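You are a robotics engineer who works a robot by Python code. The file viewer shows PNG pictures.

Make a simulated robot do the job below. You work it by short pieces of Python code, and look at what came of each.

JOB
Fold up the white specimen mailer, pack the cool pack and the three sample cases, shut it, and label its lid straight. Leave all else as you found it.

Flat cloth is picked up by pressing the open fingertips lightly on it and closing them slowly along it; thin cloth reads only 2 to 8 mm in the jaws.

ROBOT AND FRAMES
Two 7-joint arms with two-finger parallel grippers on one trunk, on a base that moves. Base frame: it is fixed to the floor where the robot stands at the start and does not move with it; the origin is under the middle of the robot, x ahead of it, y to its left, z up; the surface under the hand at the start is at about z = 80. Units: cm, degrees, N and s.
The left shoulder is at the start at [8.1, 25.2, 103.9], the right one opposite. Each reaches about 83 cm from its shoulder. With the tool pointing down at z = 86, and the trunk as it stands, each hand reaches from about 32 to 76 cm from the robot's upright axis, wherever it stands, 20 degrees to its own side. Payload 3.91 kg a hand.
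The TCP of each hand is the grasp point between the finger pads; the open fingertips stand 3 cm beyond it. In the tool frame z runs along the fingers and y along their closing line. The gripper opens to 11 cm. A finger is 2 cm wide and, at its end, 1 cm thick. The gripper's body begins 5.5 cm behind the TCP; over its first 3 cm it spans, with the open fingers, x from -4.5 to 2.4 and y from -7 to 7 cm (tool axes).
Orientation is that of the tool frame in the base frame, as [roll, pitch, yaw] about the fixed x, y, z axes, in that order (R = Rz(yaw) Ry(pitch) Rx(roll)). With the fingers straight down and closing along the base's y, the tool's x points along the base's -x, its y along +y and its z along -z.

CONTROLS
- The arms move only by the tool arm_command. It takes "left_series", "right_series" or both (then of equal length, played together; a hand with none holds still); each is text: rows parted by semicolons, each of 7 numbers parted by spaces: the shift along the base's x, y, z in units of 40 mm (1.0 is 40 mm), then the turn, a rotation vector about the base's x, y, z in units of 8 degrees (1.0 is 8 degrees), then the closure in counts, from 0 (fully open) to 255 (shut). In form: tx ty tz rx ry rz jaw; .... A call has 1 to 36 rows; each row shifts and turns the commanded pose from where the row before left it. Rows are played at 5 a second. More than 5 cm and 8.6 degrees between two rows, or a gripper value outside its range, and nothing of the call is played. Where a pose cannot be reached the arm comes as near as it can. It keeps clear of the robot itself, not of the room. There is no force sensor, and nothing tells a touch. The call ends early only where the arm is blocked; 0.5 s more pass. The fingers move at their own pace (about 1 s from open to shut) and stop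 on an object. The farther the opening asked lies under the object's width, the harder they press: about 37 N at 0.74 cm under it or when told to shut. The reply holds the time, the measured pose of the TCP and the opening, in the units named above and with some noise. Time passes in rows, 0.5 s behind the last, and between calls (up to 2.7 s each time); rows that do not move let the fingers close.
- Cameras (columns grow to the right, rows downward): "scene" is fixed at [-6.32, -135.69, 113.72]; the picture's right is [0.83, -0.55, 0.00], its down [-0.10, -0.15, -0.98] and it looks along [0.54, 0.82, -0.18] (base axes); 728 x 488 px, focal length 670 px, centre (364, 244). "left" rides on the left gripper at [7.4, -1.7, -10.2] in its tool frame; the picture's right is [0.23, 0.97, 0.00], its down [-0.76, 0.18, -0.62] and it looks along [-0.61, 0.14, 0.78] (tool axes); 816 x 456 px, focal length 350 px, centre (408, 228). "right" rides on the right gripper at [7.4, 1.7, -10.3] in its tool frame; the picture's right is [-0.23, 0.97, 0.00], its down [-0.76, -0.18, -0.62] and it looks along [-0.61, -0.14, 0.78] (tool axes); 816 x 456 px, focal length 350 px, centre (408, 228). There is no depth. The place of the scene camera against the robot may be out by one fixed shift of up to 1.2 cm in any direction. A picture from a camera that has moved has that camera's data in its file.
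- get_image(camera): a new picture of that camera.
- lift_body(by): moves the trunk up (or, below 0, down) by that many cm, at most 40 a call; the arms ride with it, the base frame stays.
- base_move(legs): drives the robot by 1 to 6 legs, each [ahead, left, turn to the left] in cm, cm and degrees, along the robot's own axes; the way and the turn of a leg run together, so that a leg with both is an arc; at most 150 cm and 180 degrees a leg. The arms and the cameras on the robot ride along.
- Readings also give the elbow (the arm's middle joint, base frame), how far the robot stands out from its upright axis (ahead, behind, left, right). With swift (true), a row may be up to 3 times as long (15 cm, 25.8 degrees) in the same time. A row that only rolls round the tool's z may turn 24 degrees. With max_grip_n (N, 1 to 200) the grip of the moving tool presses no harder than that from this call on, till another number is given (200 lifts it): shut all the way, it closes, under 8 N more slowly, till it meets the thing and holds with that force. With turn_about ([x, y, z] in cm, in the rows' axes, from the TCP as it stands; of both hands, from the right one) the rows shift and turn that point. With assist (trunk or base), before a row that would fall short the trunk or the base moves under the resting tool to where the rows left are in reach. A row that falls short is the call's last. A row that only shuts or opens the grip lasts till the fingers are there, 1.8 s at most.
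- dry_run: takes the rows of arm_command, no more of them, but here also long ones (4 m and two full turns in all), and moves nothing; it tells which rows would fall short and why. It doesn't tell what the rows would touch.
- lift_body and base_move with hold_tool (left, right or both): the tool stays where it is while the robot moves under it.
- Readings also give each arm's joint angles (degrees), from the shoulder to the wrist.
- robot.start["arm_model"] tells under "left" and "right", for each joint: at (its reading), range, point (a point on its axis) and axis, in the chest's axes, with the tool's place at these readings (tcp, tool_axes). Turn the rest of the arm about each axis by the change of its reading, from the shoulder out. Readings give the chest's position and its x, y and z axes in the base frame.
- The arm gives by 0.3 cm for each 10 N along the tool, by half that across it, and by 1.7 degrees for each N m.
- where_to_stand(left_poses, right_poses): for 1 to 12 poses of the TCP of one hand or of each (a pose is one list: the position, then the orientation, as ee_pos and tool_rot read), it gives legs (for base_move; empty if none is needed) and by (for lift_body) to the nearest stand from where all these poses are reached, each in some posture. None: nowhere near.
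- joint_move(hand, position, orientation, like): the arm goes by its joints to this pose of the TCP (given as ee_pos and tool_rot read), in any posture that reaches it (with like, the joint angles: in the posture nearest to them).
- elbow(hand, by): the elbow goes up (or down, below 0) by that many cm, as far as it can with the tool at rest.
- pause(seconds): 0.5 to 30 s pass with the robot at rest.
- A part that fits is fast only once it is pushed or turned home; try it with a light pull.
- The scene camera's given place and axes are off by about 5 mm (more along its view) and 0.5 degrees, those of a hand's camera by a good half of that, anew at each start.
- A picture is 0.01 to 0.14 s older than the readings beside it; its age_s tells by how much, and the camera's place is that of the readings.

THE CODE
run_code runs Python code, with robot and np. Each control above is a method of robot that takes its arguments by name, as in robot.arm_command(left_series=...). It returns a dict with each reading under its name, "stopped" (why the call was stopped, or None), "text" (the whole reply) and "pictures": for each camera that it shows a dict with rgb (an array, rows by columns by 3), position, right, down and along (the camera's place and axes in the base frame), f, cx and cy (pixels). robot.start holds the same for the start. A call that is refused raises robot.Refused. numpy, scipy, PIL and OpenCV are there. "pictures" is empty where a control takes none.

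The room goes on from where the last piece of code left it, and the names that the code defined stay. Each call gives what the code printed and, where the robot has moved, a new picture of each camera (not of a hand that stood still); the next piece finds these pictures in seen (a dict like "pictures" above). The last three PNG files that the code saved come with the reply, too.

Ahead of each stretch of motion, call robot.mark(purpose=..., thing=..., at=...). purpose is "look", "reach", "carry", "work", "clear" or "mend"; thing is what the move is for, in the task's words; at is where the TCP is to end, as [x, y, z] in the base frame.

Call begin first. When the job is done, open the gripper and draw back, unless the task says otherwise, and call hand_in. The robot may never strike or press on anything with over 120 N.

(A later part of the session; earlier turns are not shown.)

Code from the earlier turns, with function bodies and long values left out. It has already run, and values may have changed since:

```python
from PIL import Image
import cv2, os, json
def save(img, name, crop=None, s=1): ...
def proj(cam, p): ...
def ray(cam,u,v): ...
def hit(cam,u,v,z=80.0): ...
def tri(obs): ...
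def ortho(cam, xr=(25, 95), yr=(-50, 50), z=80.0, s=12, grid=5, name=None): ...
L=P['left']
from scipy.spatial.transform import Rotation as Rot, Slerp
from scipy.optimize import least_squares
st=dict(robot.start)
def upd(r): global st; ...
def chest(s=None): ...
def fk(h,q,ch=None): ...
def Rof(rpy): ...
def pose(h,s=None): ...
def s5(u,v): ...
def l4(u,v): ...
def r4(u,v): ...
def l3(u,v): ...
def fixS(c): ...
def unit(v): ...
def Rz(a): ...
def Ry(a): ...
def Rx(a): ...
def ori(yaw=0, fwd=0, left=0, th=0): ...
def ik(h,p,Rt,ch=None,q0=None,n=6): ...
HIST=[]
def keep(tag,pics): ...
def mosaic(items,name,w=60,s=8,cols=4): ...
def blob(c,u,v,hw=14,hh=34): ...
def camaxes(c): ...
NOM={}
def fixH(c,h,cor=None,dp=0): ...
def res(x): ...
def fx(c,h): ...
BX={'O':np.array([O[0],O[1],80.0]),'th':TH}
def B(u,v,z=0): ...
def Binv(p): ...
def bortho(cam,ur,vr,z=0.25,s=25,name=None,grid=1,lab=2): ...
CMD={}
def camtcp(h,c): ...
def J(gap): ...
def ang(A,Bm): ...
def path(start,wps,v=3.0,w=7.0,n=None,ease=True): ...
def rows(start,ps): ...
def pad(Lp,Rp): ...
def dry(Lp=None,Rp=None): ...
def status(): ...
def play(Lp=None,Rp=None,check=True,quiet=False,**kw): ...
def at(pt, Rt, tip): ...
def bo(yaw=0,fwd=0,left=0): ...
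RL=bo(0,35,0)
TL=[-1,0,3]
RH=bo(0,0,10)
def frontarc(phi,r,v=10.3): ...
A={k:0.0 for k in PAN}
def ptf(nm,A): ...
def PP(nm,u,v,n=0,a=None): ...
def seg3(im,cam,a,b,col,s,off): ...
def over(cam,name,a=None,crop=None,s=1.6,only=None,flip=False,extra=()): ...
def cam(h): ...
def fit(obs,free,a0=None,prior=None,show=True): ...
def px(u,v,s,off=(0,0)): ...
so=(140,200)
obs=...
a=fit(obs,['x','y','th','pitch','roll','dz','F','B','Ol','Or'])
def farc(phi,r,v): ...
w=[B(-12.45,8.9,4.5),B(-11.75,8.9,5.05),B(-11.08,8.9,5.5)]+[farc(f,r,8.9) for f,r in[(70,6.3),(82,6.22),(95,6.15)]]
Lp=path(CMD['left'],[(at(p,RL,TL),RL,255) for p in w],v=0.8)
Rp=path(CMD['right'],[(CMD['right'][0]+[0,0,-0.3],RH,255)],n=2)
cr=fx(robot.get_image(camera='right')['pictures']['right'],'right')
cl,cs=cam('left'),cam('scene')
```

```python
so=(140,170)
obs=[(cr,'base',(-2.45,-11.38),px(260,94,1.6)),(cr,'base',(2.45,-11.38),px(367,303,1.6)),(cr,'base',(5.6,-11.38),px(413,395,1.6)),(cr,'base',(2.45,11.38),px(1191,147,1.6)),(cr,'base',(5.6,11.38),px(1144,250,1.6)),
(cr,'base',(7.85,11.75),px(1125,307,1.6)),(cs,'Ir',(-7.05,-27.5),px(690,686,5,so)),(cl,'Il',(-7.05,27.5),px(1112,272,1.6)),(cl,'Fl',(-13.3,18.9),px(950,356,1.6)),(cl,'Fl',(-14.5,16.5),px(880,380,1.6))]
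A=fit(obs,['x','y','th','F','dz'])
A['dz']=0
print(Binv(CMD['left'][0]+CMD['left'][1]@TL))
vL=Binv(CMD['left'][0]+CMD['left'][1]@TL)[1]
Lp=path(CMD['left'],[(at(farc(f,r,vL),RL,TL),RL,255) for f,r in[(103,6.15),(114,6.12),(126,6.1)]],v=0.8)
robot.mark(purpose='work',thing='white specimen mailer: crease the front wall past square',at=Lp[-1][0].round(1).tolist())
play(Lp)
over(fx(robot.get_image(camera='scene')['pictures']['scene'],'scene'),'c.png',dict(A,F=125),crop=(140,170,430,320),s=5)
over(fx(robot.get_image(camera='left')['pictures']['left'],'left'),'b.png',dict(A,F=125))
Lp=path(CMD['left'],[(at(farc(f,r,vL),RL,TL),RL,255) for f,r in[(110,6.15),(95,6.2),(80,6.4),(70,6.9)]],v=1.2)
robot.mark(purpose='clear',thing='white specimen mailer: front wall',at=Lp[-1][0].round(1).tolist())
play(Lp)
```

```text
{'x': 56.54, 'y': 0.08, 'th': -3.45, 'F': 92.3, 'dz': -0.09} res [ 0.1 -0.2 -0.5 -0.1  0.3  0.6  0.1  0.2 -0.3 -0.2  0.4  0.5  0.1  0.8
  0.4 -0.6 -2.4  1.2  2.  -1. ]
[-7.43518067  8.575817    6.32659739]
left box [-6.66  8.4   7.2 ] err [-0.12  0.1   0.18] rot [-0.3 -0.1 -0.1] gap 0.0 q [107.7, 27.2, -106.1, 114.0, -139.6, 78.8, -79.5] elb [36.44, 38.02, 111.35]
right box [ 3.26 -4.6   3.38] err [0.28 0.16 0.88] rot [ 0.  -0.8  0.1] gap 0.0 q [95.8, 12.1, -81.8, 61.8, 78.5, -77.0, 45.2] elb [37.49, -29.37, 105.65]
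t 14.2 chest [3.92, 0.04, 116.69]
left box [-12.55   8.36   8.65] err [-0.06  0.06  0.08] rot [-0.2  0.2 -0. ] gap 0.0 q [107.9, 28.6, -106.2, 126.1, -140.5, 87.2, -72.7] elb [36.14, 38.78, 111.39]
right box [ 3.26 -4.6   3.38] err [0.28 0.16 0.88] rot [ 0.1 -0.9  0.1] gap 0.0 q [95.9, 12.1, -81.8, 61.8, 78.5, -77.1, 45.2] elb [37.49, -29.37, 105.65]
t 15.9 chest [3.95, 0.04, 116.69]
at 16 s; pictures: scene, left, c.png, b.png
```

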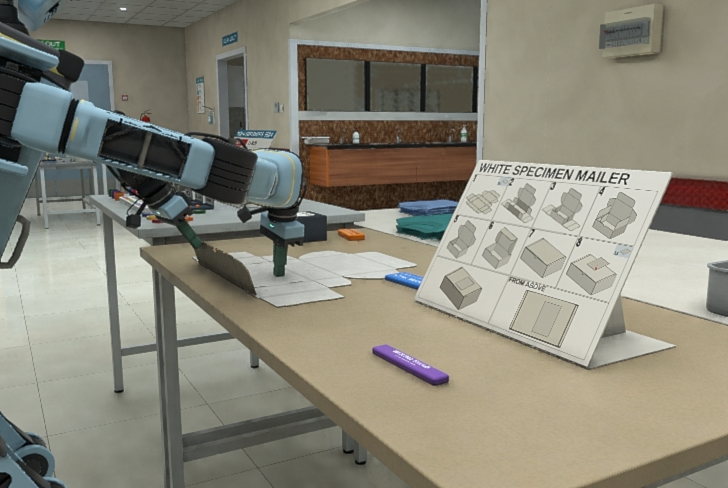

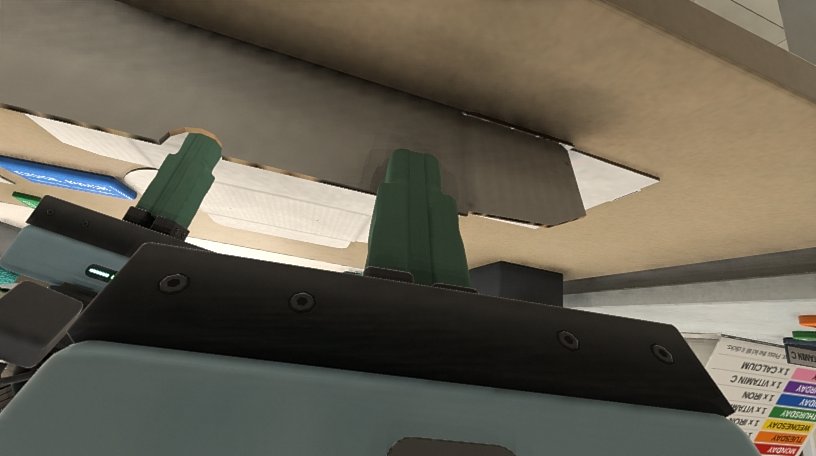

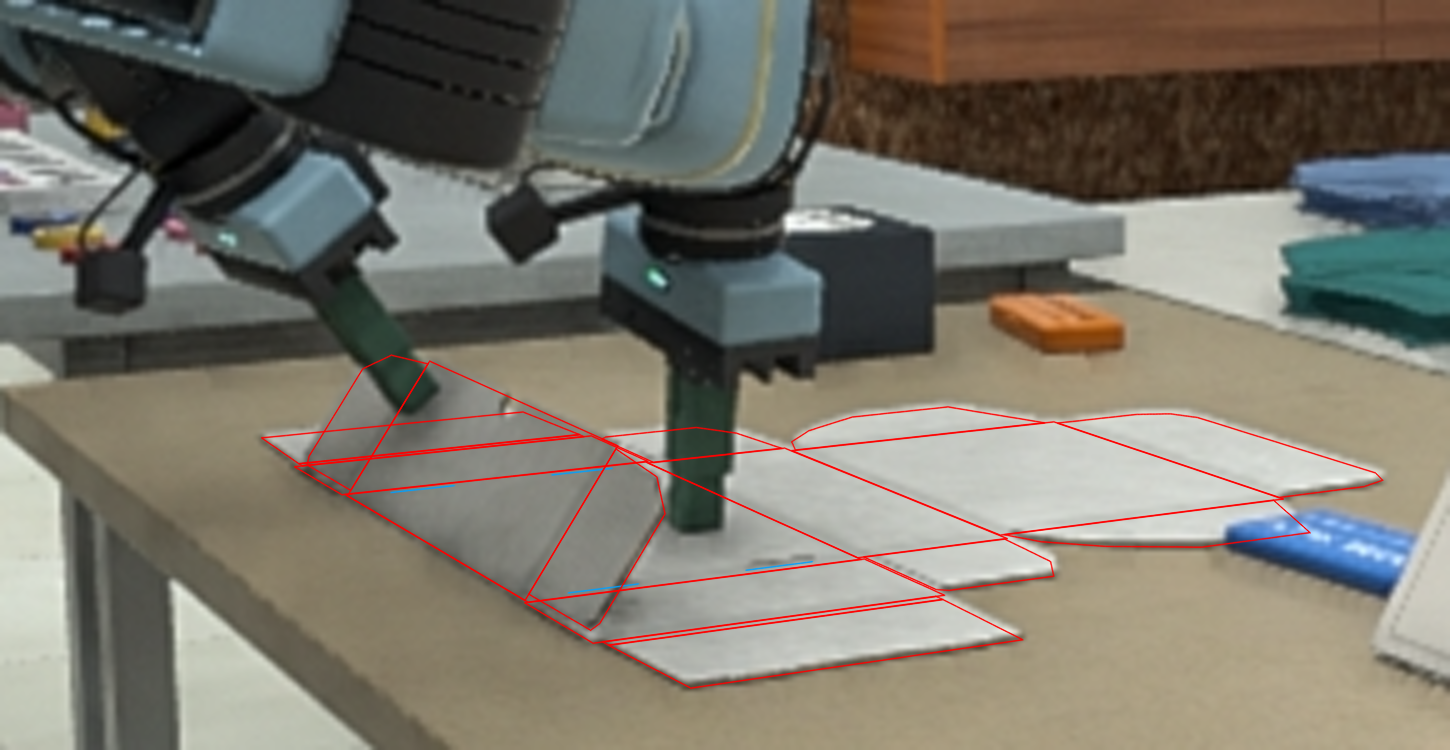

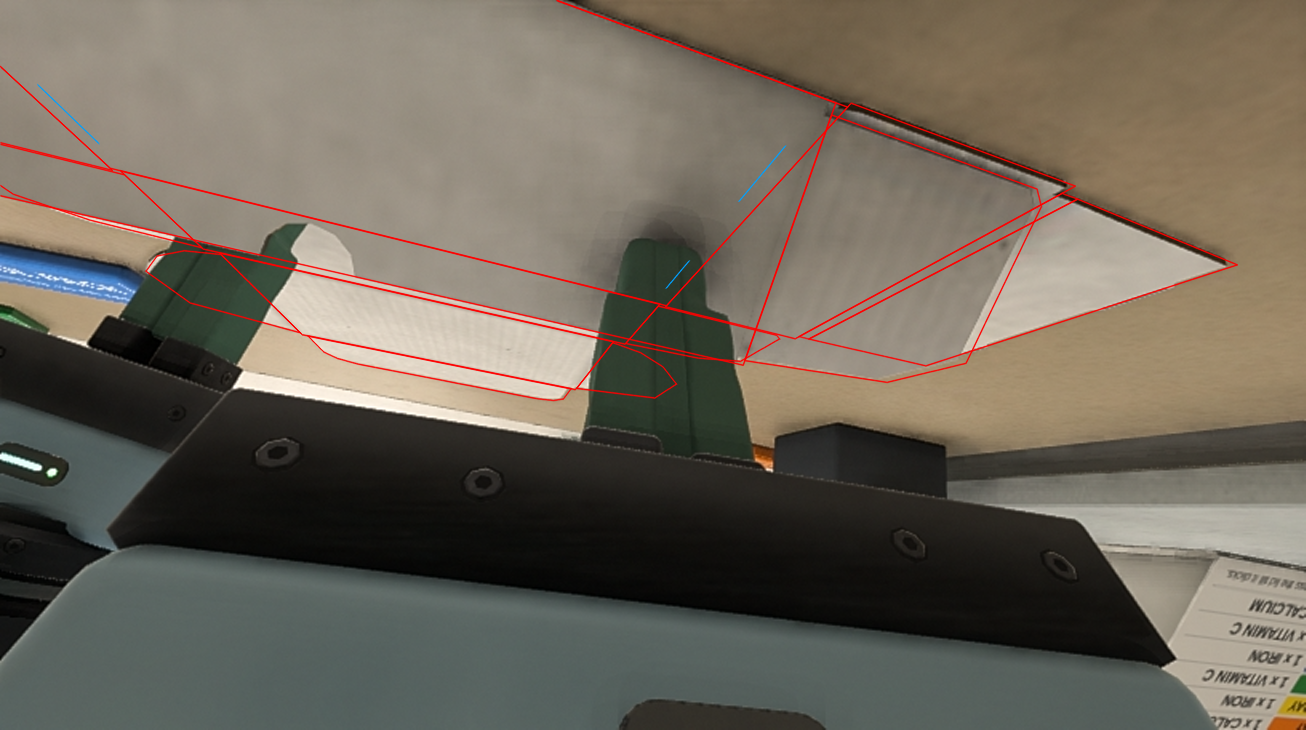

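```python
keep('f70',seen)
cl,cs=cam('left'),cam('scene')
A=fit([(cl,'Fl',(-13.3,18.9),(584.5,216)),(cl,'Fl',(-14.5,16.5),(550,227)),(cl,'F',[(-15,-11),(-15,11)],(300,176)),(cl,'F',[(-15,-11),(-15,11)],(60,118))],['F'],dict(A,F=70))
print(Binv(CMD['left'][0]+CMD['left'][1]@TL),Binv(PP('F',-15,8.5)))
over(cl,'a.png',only=['F','Fl','Fr']); over(cs,'c.png',crop=(160,200,300,320),s=10,only=[])
```

```text
{'F': 73.36} res [-0.9  1.3  0.1 -0.4 -0.9  0. ]
[-9.95993899  8.575817    6.68387908] [-9.71860249  8.5         7.29024143]
at 16 s; pictures: a.png, c.png
```

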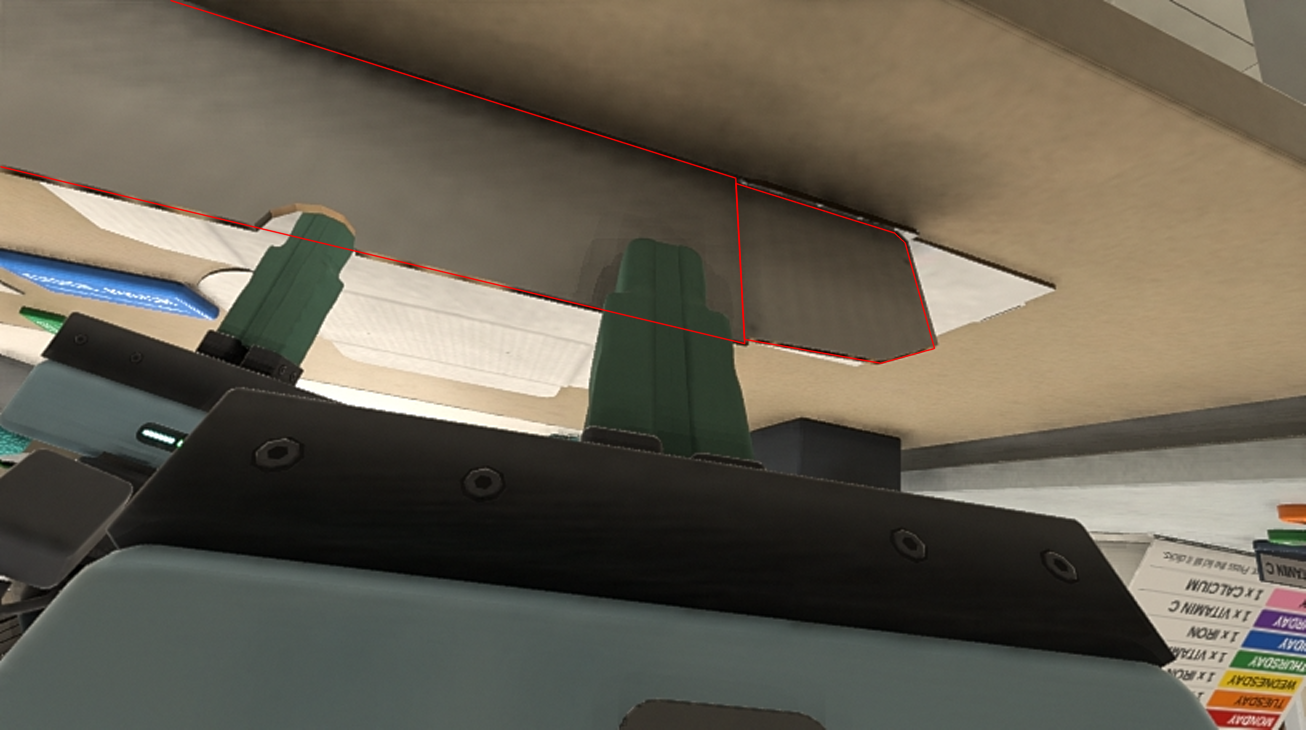

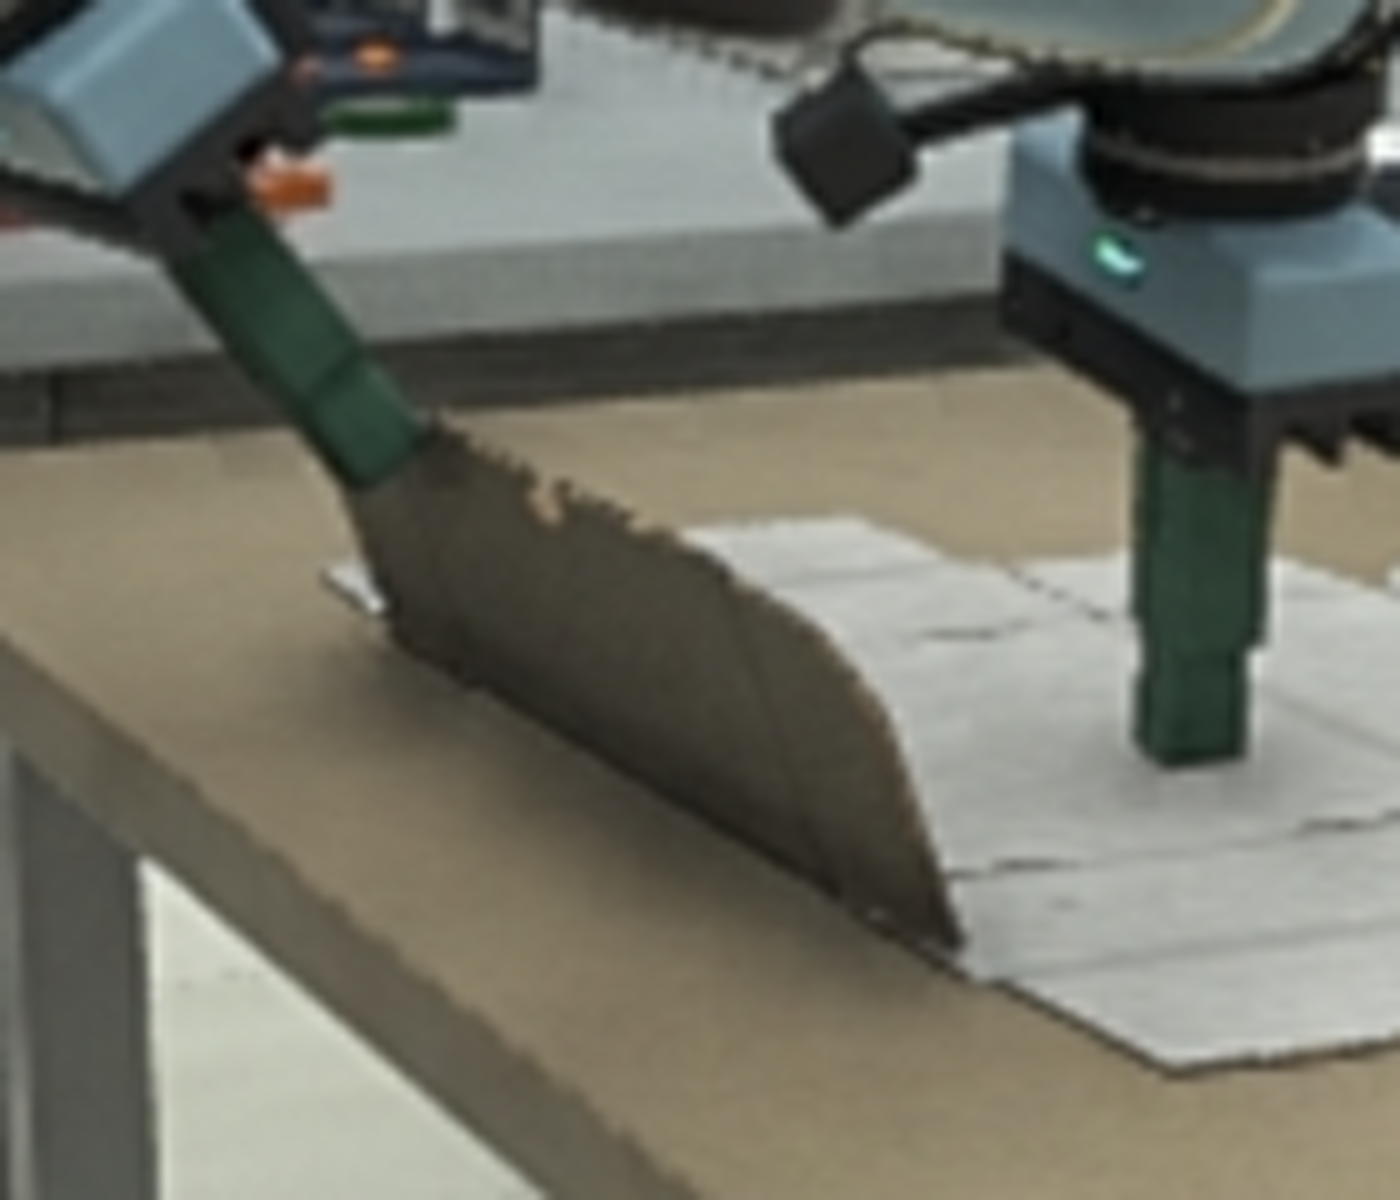

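```python
Lp=path(CMD['left'],[(at(farc(f,r,vL),RL,TL),RL,255) for f,r in[(78,6.5),(95,6.35),(112,6.3),(130,6.25),(147,6.2)]],v=1.1)
robot.mark(purpose='work',thing='white specimen mailer: crease the front wall past square',at=Lp[-1][0].round(1).tolist())
play(Lp)
def snap(h): return fx(robot.get_image(camera=h)['pictures'][h],h)
over(snap('scene'),'c.png',dict(A,F=148),crop=(140,170,430,320),s=5)
Lp=path(CMD['left'],[(at(farc(f,r,vL),RL,TL),RL,255) for f,r in[(130,6.3),(112,6.4),(95,6.6),(78,7.2)]],v=1.5)
robot.mark(purpose='clear',thing='white specimen mailer: front wall',at=Lp[-1][0].round(1).tolist())
play(Lp)
over(snap('left'),'b.png',dict(A,F=90),only=['F','Fl','Il'])
```

```text
left box [-5.04  8.52  6.06] err [-0.1   0.22  0.6 ] rot [-0.1 -0.5  0.2] gap 0.0 q [106.3, 26.4, -106.1, 110.0, -140.6, 76.8, -81.2] elb [36.81, 37.8, 110.62]
right box [ 3.22 -4.63  3.38] err [0.24 0.13 0.88] rot [ 0.1 -0.8  0.1] gap 0.0 q [95.8, 12.1, -81.9, 61.7, 78.5, -77.0, 45.2] elb [37.23, -29.47, 105.64]
t 18.2 chest [3.9, 0.09, 116.78]
left box [-11.67   8.53   9.17] err [-0.03  0.23  0.04] rot [-0.2  0.1  0.1] gap 0.0 q [109.2, 28.7, -106.1, 125.2, -139.2, 86.2, -73.5] elb [35.99, 38.98, 111.78]
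right box [ 3.23 -4.63  3.37] err [0.25 0.13 0.87] rot [ 0.2 -0.7  0.2] gap 0.0 q [96.0, 12.2, -81.8, 62.0, 78.6, -77.3, 45.3] elb [37.72, -29.54, 105.67]
t 20.1 chest [4.02, 0.06, 116.6]
at 20 s; pictures: scene, left, c.png, b.png
```

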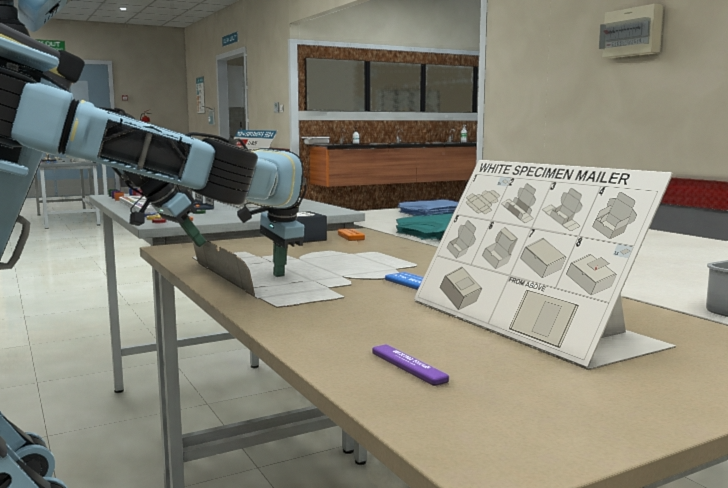

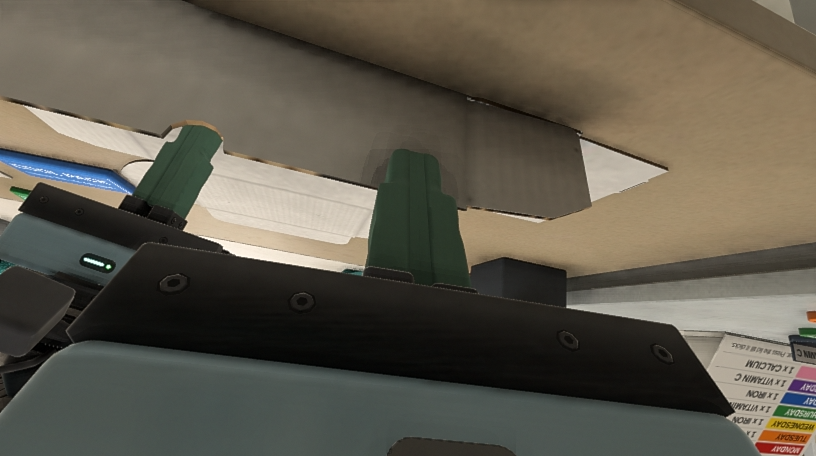

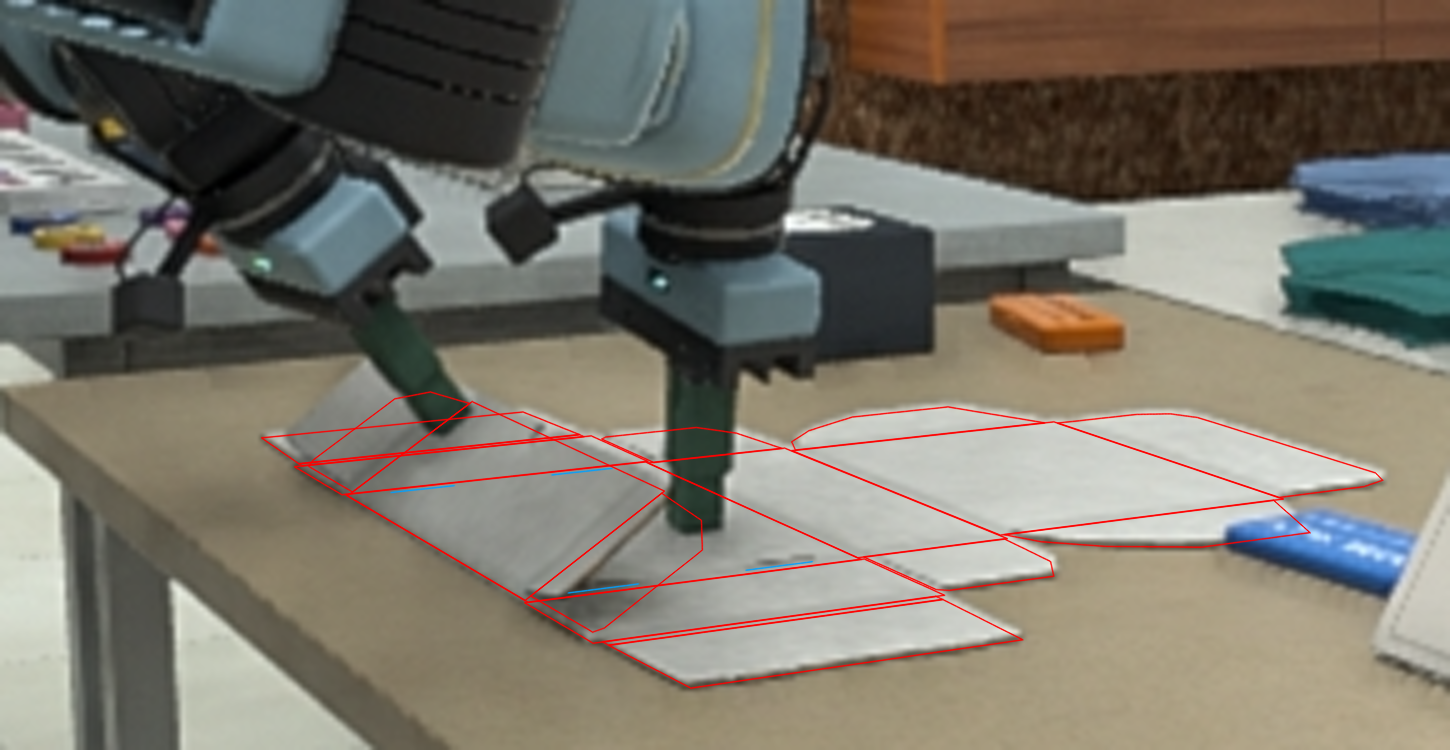

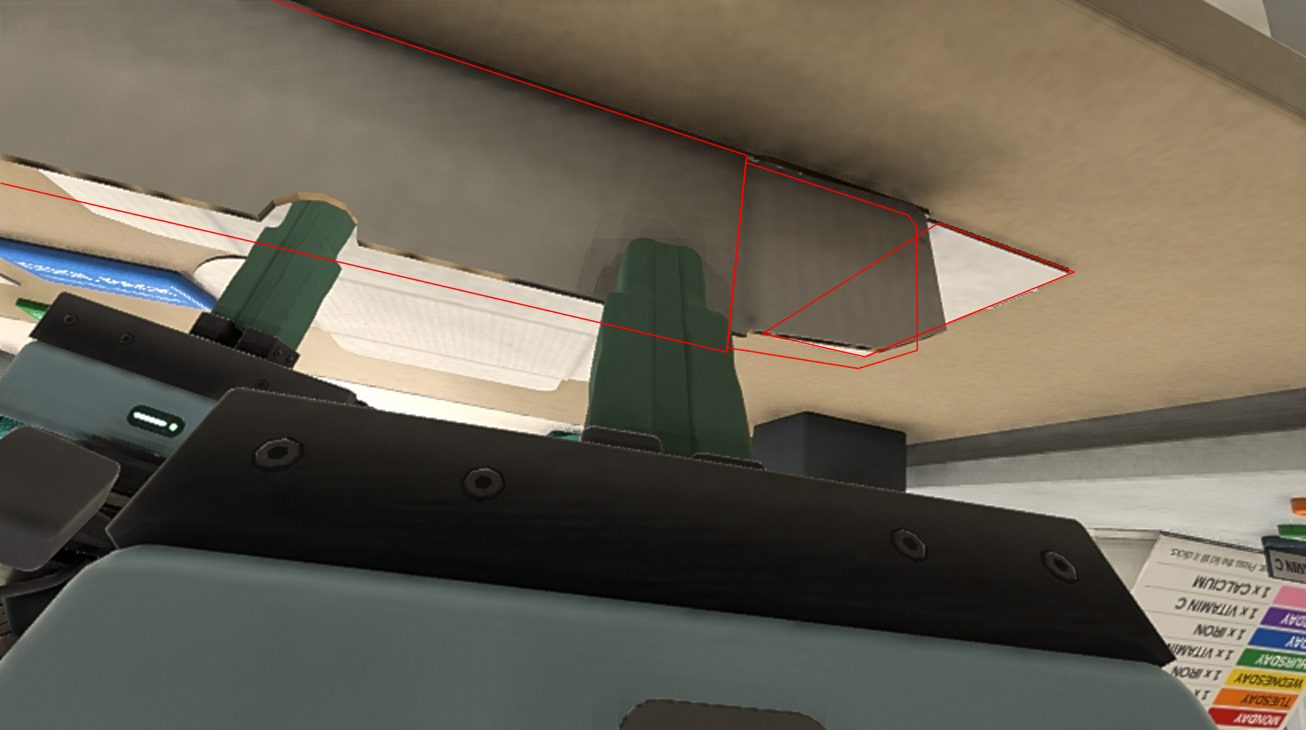

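```python
keep('f78',seen)
cl=cam('left')
def Ffit(cl,pts,free=['F','Fl'],a0=None): return fit(pts,free,a0 or A)
A=fit([(cl,'Fl',(-13.3,18.9),(591,206)),(cl,'Fl',(-14.5,16.5),(551,220)),(cl,'F',[(-15,-11),(-15,11)],(300,171)),(cl,'F',[(-15,-11),(-15,11)],(60,110))],['F','Fl'],dict(A,F=80))
Lp=path(CMD['left'],[(at(B(-13,10,8.5),RL,TL),RL,255)],n=3)
robot.mark(purpose='clear',thing='white specimen mailer: front wall',at=Lp[-1][0].round(1).tolist())
play(Lp)
over(snap('left'),'b.png',only=['F','Fl','Il'])
```

```text
{'F': 79.86, 'Fl': -2.81} res [ 0.1  3.   3.   0.2 -1.   1.8]
left box [-15.58   9.83  10.36] err [-0.05  0.1  -0.02] rot [-0.3 -0.1 -0.1] gap 0.0 q [109.7, 31.6, -106.3, 133.8, -139.6, 90.8, -69.9] elb [35.5, 40.26, 112.35]
right box [ 3.23 -4.63  3.37] err [0.25 0.13 0.87] rot [ 0.2 -0.7  0.2] gap 0.0 q [96.0, 12.2, -81.8, 62.0, 78.6, -77.3, 45.3] elb [37.72, -29.54, 105.67]
t 21.2 chest [4.02, 0.06, 116.6]
at 21 s; pictures: scene, left, b.png
```

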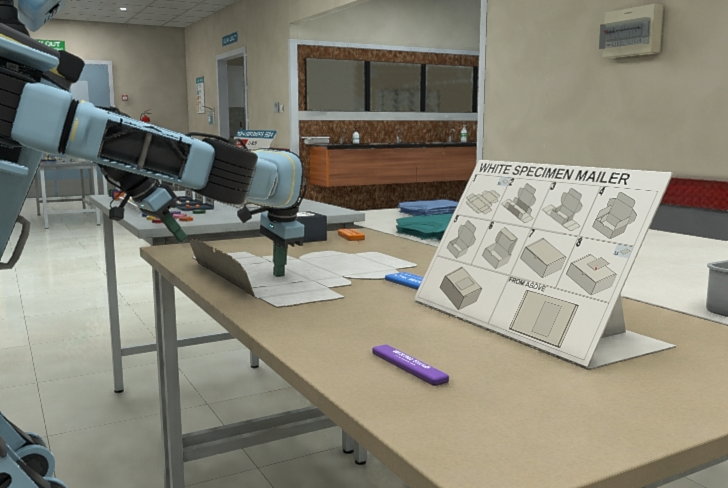

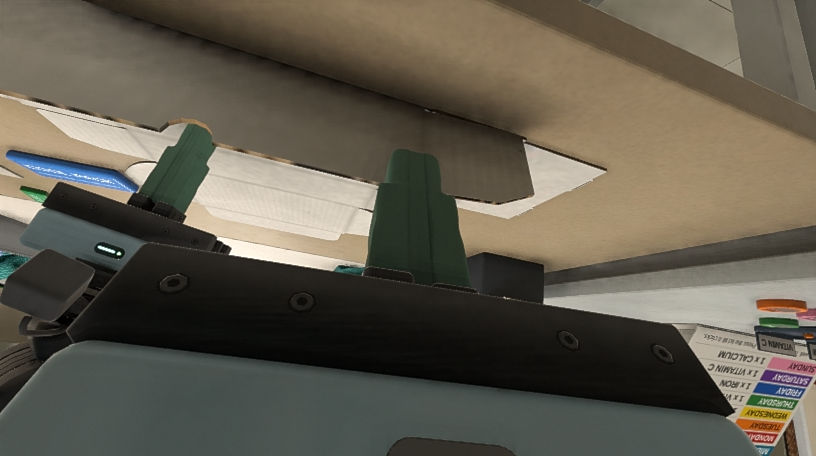

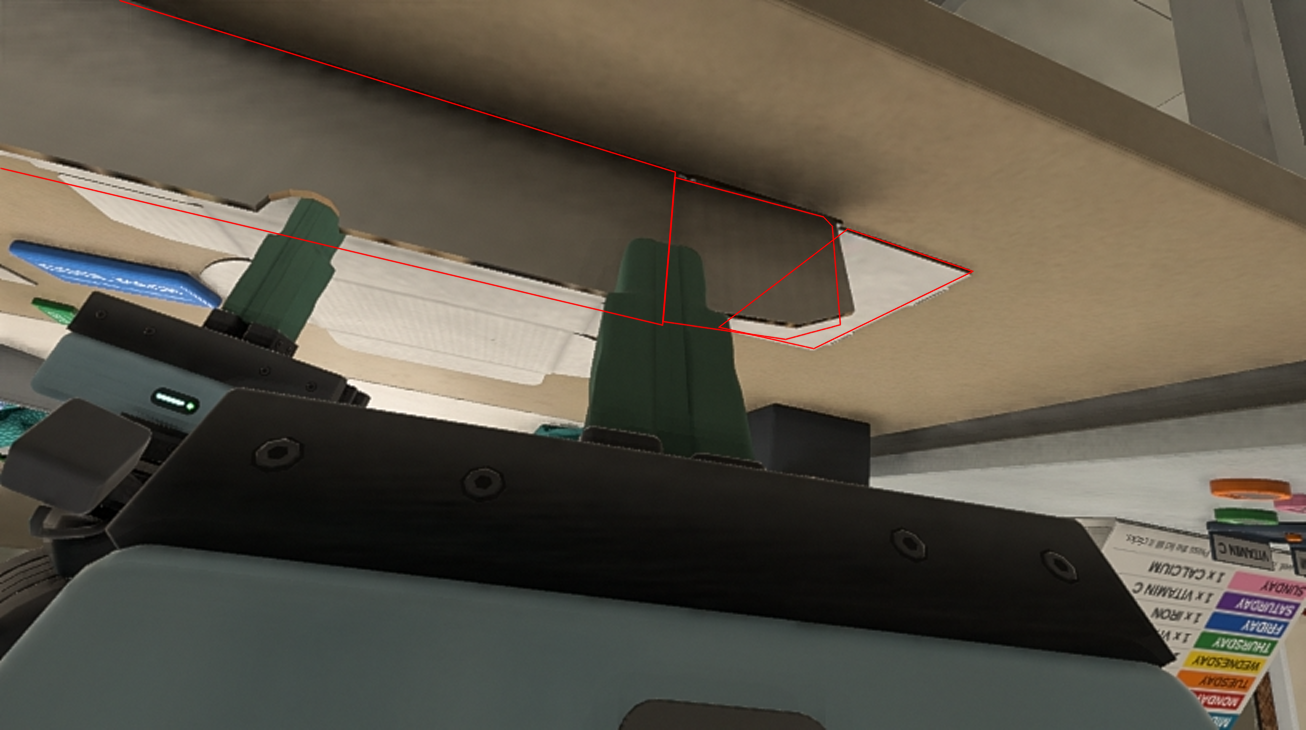

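```python
keep('ffree',seen)
cl=cam('left')
A=fit([(cl,'Fl',(-13.3,18.9),px(854,314,1.6)),(cl,'Fl',(-14.5,16.5),px(797,326,1.6)),(cl,'F',[(-15,-11),(-15,11)],px(480,268,1.6)),(cl,'F',[(-15,-11),(-15,11)],px(100,171,1.6))],['F','Fl'],dict(A,F=70))
r=upd(robot.pause(seconds=4))
c2=snap('left')
d=np.abs(c2['rgb'].astype(float)-cl['rgb'].astype(float)).mean(2)
Image.fromarray(np.clip(d*4,0,255).astype(np.uint8)).save('a.png')
over(c2,'b.png',only=['F','Fl'])
# the over-folded state
cs=fx(HIST[-2][1]['scene'],'scene')
```

```text
{'F': 73.32, 'Fl': -4.0} res [-1.3 -0.9  0.3  0.  -1.4  1.2]
at 25 s; pictures: scene, a.png, b.png
```

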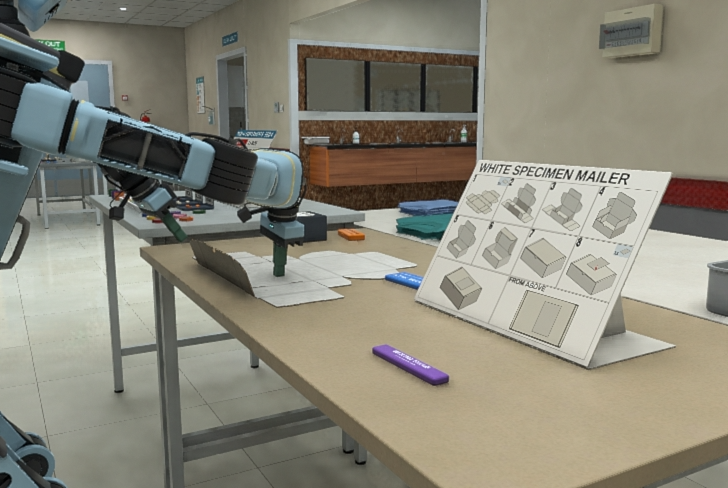

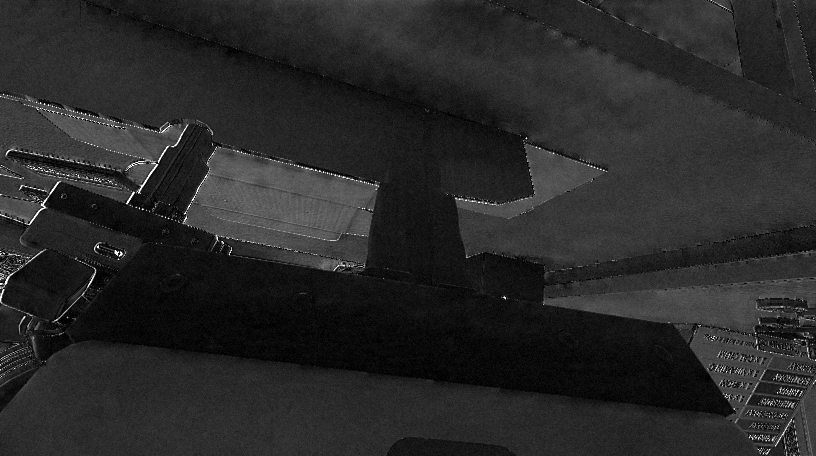

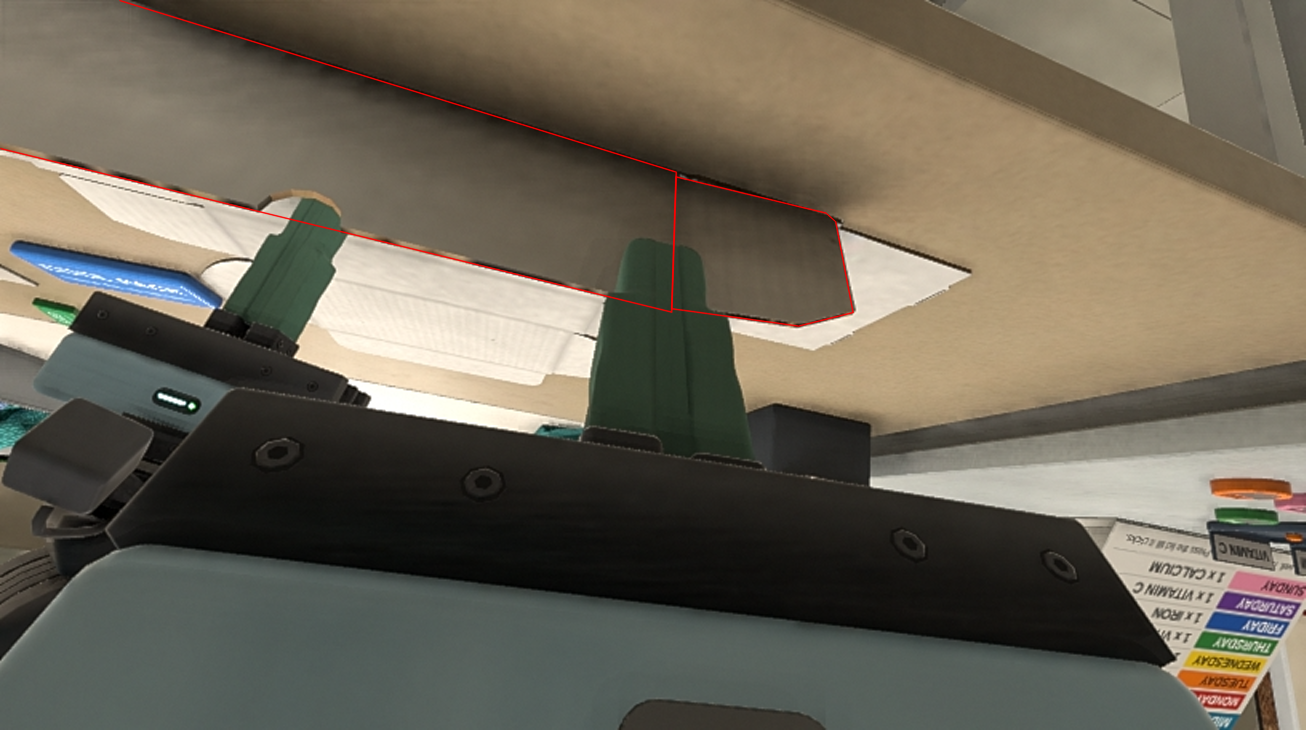

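```python
cs=cam('scene'); A['Fl']=0; A['F']=73.3
def hity(c,u,v,y):
    d=ray(c,u,v); return c['position']+d*(y-c['position'][1])/d[1]
save(cs,'a.png',(0,0,330,488),2.4)
for uv in[(75,470),(45,440),(30,200),(28,230),(15,268),(108,152)]:
    print(uv,[hity(cs,*uv,y).round(0).tolist() for y in(-20,0,20)])
print(robot.where_to_stand(left_poses=[[100,30,83,180,0,180]])['text'])
print(robot.where_to_stand(right_poses=[[100,-43,83,180,0,180]])['text'])
print(robot.where_to_stand(left_poses=[[82,16,83,180,0,180]],right_poses=[[59,-5,83,180,0,180]])['text'])
print(hit(cs,122,392,0),hit(cs,360,463,0),hity(cs,170,480,12))
```

```text
(75, 470) [[12.0, -20.0, 55.0], [15.0, 0.0, 45.0], [18.0, 20.0, 35.0]]
(45, 440) [[8.0, -20.0, 62.0], [10.0, 0.0, 53.0], [13.0, 20.0, 44.0]]
(30, 200) [[9.0, -20.0, 102.0], [11.0, 0.0, 100.0], [14.0, 20.0, 98.0]]
(28, 230) [[8.0, -20.0, 97.0], [10.0, 0.0, 94.0], [13.0, 20.0, 92.0]]
(15, 268) [[6.0, -20.0, 91.0], [8.0, 0.0, 88.0], [10.0, 20.0, 84.0]]
(108, 152) [[21.0, -20.0, 109.0], [26.0, 0.0, 108.0], [30.0, 20.0, 108.0]]
legs: [[37.5, 7.5, 0.0], [0.0, 0.0, -15.0]]
by: 0.0
legs: [[37.5, -15.0, 0.0], [0.0, 0.0, 15.0]]
by: 0.0
legs: [[30.0, 0.0, 0.0]]
by: 0.0
[ 59.63716578 147.94423663   0.        ] [111.05579666  40.12077974   0.        ] [37.69178167 12.         30.00833798]
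at 25 s; pictures: scene, a.png
```

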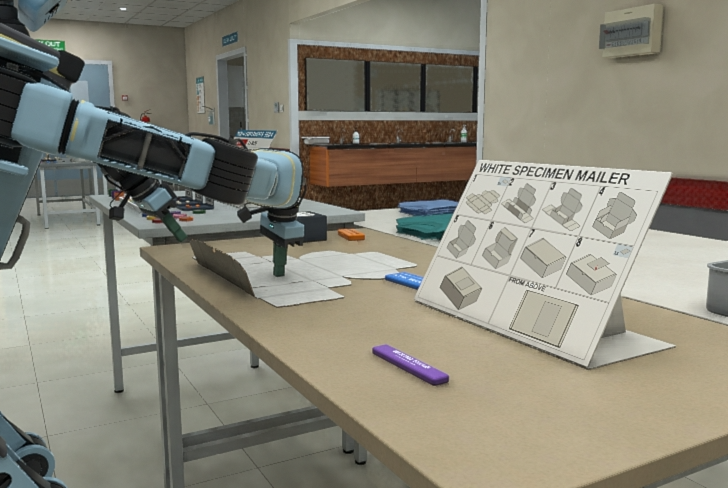

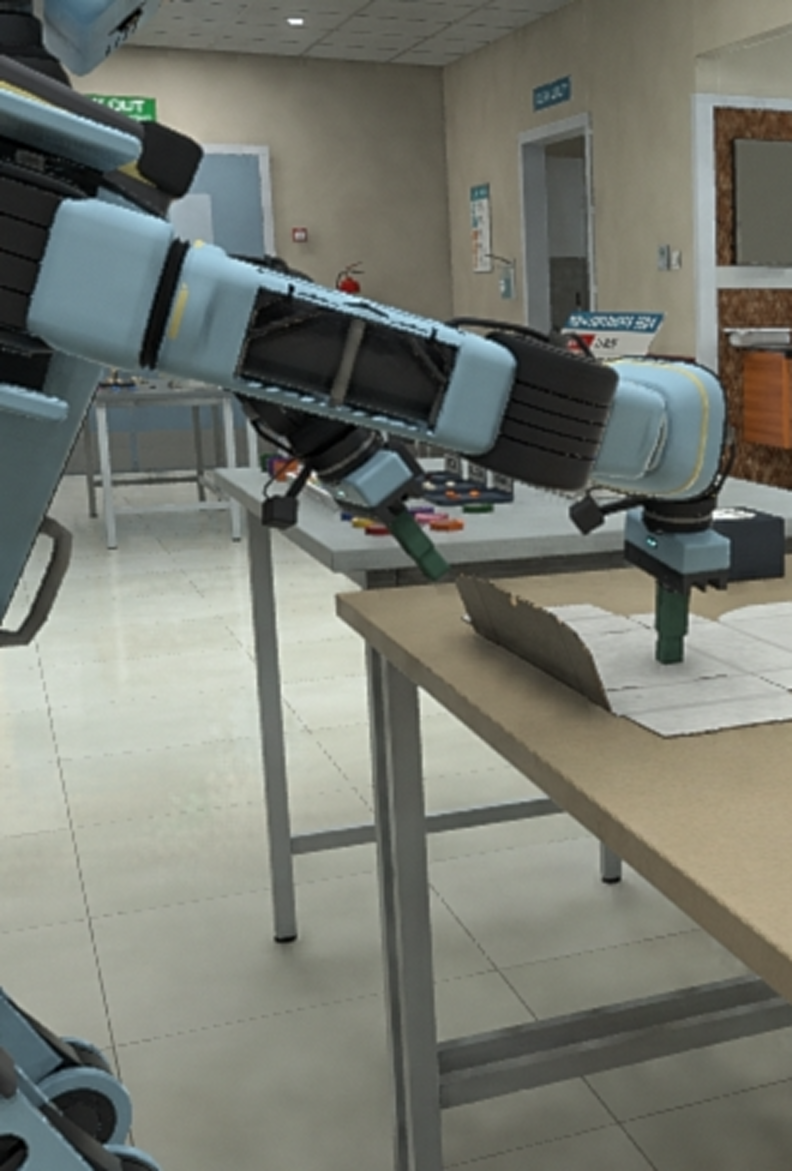

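```python
for y in (1,):
    c=fx(L,'left'); p,Rt=c['position'],None
# body width from the left picture (plate corners at tool x=2.4, z=-5.5)
pN,AN=NOM['left']; cN=fixH(dict(position=pN,right=AN[:,0],down=AN[:,1],along=AN[:,2],f=349.8,cx=407.5,cy=227.5),'left')
print([hit(cN,*uv,-5.5).round(2) for uv in[(146,243),(668,322)]])
RH=bo(0,12,10)
RLe=bo(180,0,-2)
p0=CMD['right'][0]
Rp=path(CMD['right'],[(p0+[0.2,0.1,1.6],CMD['right'][1],255),(at(B(1.5,-3.5,1.6),RH,[0,0,3]),RH,255)],n=6)
tgt=B(10.8,15.5,12)-np.array([15,0,0])
Lp=path(CMD['left'],[(B(-13,15,13.5),bo(45,22,0),190),(B(-8.5,17,13.5),bo(112,8,0),80),(tgt,RLe,0)],w=8)
print(len(Lp))
robot.mark(purpose='reach',thing='white specimen mailer: back-left ear',at=(tgt+[15,0,0]).round(1).tolist())
play(Lp,Rp)
r=upd(robot.base_move(legs=[[15,0,0]],hold_tool='right')); print(r['text'])
```

```text
[array([ 2.24, -5.41, -5.5 ]), array([ 2.33,  5.16, -5.5 ])]
24
left box [-4.18 14.74 12.18] err [0.   0.14 0.18] rot [-0.1 -0.1 -0. ] gap 10.81 q [99.5, 31.9, -76.6, 92.6, -101.5, 93.9, 55.2] elb [34.68, 40.26, 108.99]
right box [ 0.87 -3.98  4.64] err [-0.01  0.04  0.15] rot [0.2 0.1 0.2] gap 0.0 q [96.4, 18.8, -85.4, 82.1, 65.9, -72.3, 67.7] elb [36.55, -33.3, 105.71]
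t 30.4 chest [4.07, 0.06, 116.61]
time: 34.0
left_ee_pos: [68.01, 14.76, 92.07]
left_tool_rot: [178.0, -0.2, -3.8]
left_finger_gap: 10.81
left_joint angles: [99.5, 31.8, -76.6, 92.6, -101.6, 93.9, 55.1]
left_elbow: [49.58, 40.18, 108.66]
right_ee_pos: [56.84, -4.12, 84.5]
right_tool_rot: [169.9, 11.7, 175.5]
right_finger_gap: 0.0
right_joint angles: [92.3, 27.2, -89.5, 115.7, 55.6, -80.3, 92.7]
right_elbow: [49.46, -38.15, 104.21]
trunk travel left (down, up): [-42.0, 9.4]
robot x, y, heading: [15.11, -0.02, 0.2]
stands out: [63.3, 28.2, 47.6, 43.5]
chest position: [18.73, 0.09, 116.71]
chest axes: [[0.909, -0.0028, -0.4169], [0.0031, 1.0, 0.0], [0.4169, -0.0013, 0.909]]
at 34 s; pictures: scene, right, left
```

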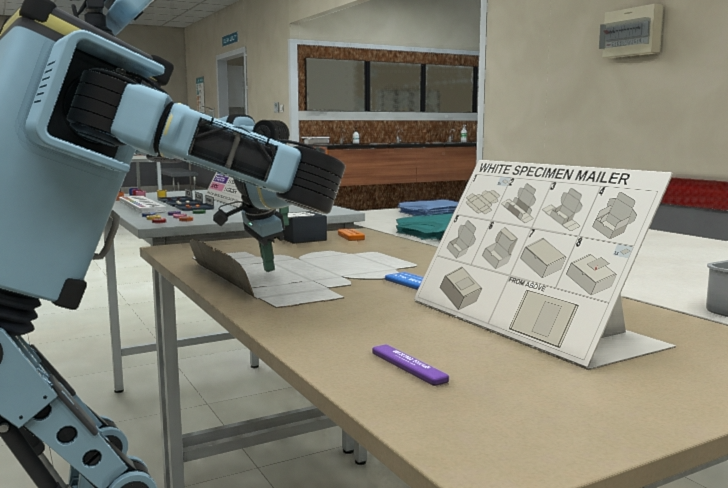

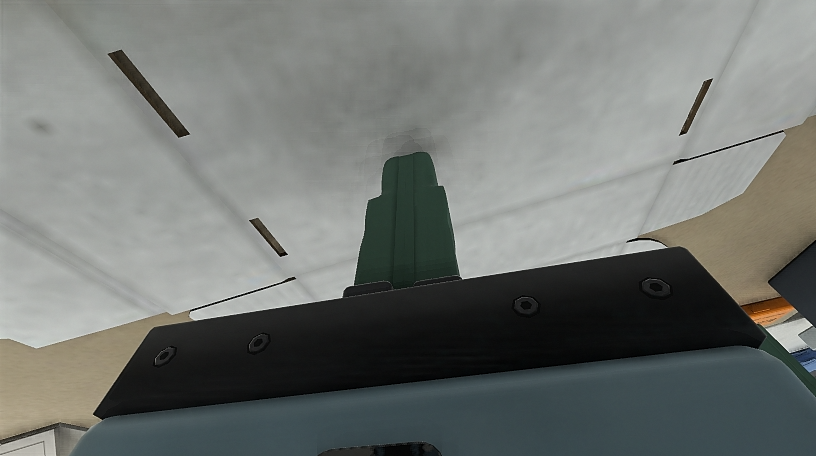

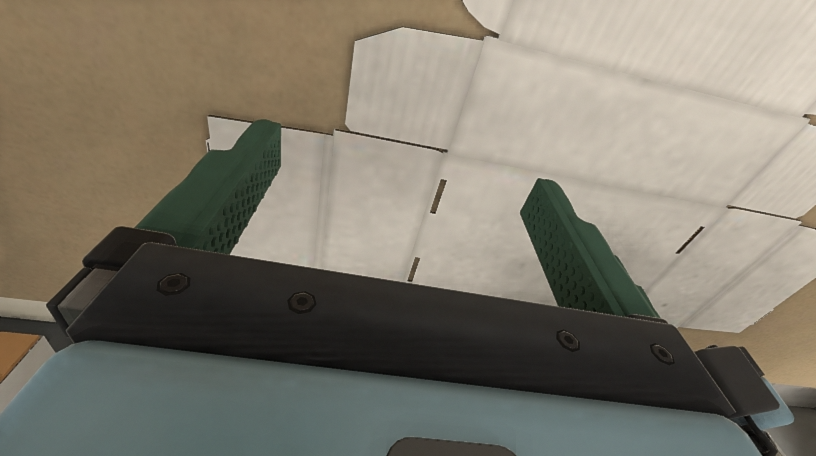

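```python
keep('adv',seen)
def anchor(h,c=None):
    p,Rt=pose(h); c=c or robot.get_image(camera=h)['pictures'][h]
    pf,Rf,_=fk(h,st[h+'_joint angles'])
    Rc=camaxes(c)@NOM[h][1].T
    Rm=Rot.from_matrix([Rt,Rc,Rf]).mean().as_matrix()
    pc=c['position']-Rm@NOM[h][0]
    print(h,'reading',p,'cam',pc.round(2),'fk',pf.round(2),'old',CMD[h][0].round(2))
    return (p+pc+pf)/3,Rm
for h in('left','right'):
    p,Rm=anchor(h,seen[h]); print(np.degrees(Rot.from_matrix(Rm@CMD[h][1].T).as_rotvec()).round(2))
    CMD[h][0]=p; CMD[h][1]=Rm
def camcmd(c,h):
    p,Rt,_=CMD[h]; d=dict(c); d['position']=p+Rt@NOM[h][0]; d['right'],d['down'],d['along']=(Rt@NOM[h][1]).T
    return fx(d,h)
def polyc(uv):
    M=cv2.moments(uv.astype(np.float32)); return np.array([M['m10'],M['m01']])/M['m00'],M['m00']
def slotq(su,sv,a=None): return np.array([PP('base',su*u,sv*v,0,a) for u,v in[(2.45,11.17),(5.6,11.17),(5.6,11.59),(2.45,11.59)]])
def findslots(c,which):
    g=np.asarray(c['rgb']).astype(float).mean(2); out=[]
    for su,sv in which:
        uv=proj(c,slotq(su,sv)); cen,ar=polyc(uv)
        u0,v0=np.maximum(uv.min(0)-16,0).astype(int); u1,v1=(uv.max(0)+16).astype(int); sub=g[v0:v1,u0:u1]
        m=(sub<np.median(sub)*0.75).astype(np.uint8); n,lab,stt,ce=cv2.connectedComponentsWithStats(m)
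        if n<2: continue
        i=1+np.argmin(np.linalg.norm(ce[1:]+[u0,v0]-cen,axis=1)+1e3*(stt[1:,4]<0.4*ar))
        print((su,sv),'shift',(ce[i]+[u0,v0]-cen).round(1),'area',stt[i,4],round(ar))
        # express as an observation of the slot's middle
        out.append((c,'base',(su*4.025,sv*11.38),ce[i]+[u0,v0]+proj(c,PP('base',su*4.025,sv*11.38))-cen))
    return out
cl,cr=camcmd(seen['left'],'left'),camcmd(seen['right'],'right')
ol=findslots(cl,[(1,1),(1,-1)])+[(cl,'Bl',(13.3,18.9),(355,41)),(cl,'Bl',(14.5,16.5),(402,27.5)),(cl,'Il',(7.05,27.5),(207.5,115.5))]
orr=findslots(cr,[(-1,-1),(1,-1),(1,1)])
fit(orr,['x','y','th','dz']); a=fit(ol,['x','y','th','dz']); over(cl,'a.png',a); over(cr,'b.png',a)
```

```text
left reading [68.01 14.76 92.07] cam [68.01 14.66 92.14] fk [68.02 14.86 92.18] old [53.26 14.91 92.  ]
[-0.08 -0.18 -0.33]
right reading [56.84 -4.12 84.5 ] cam [57.12 -4.15 84.72] fk [56.89 -4.09 84.62] old [57.18 -3.98 84.49]
[-0.    0.14  0.04]
(1, 1) shift [1.9 1.5] area 220 192
(1, -1) shift [0.5 2. ] area 132 129
(-1, -1) shift [-5.4 -2.6] area 1385 1214
(1, -1) shift [-3.6 -1.4] area 395 353
(1, 1) shift [-3.2 -0.3] area 418 374
{'x': 56.46, 'y': -0.04, 'th': -3.64, 'dz': -0.05} res [ 0.1 -0.1 -0.1  0.2 -0.  -0.1]
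{'x': 56.36, 'y': -0.13, 'th': -3.61, 'dz': -0.06} res [ 0.6  0.  -0.2 -0.3  0.7 -0.1 -0.4  0.3 -0.6  0. ]
at 34 s; pictures: a.png, b.png
```

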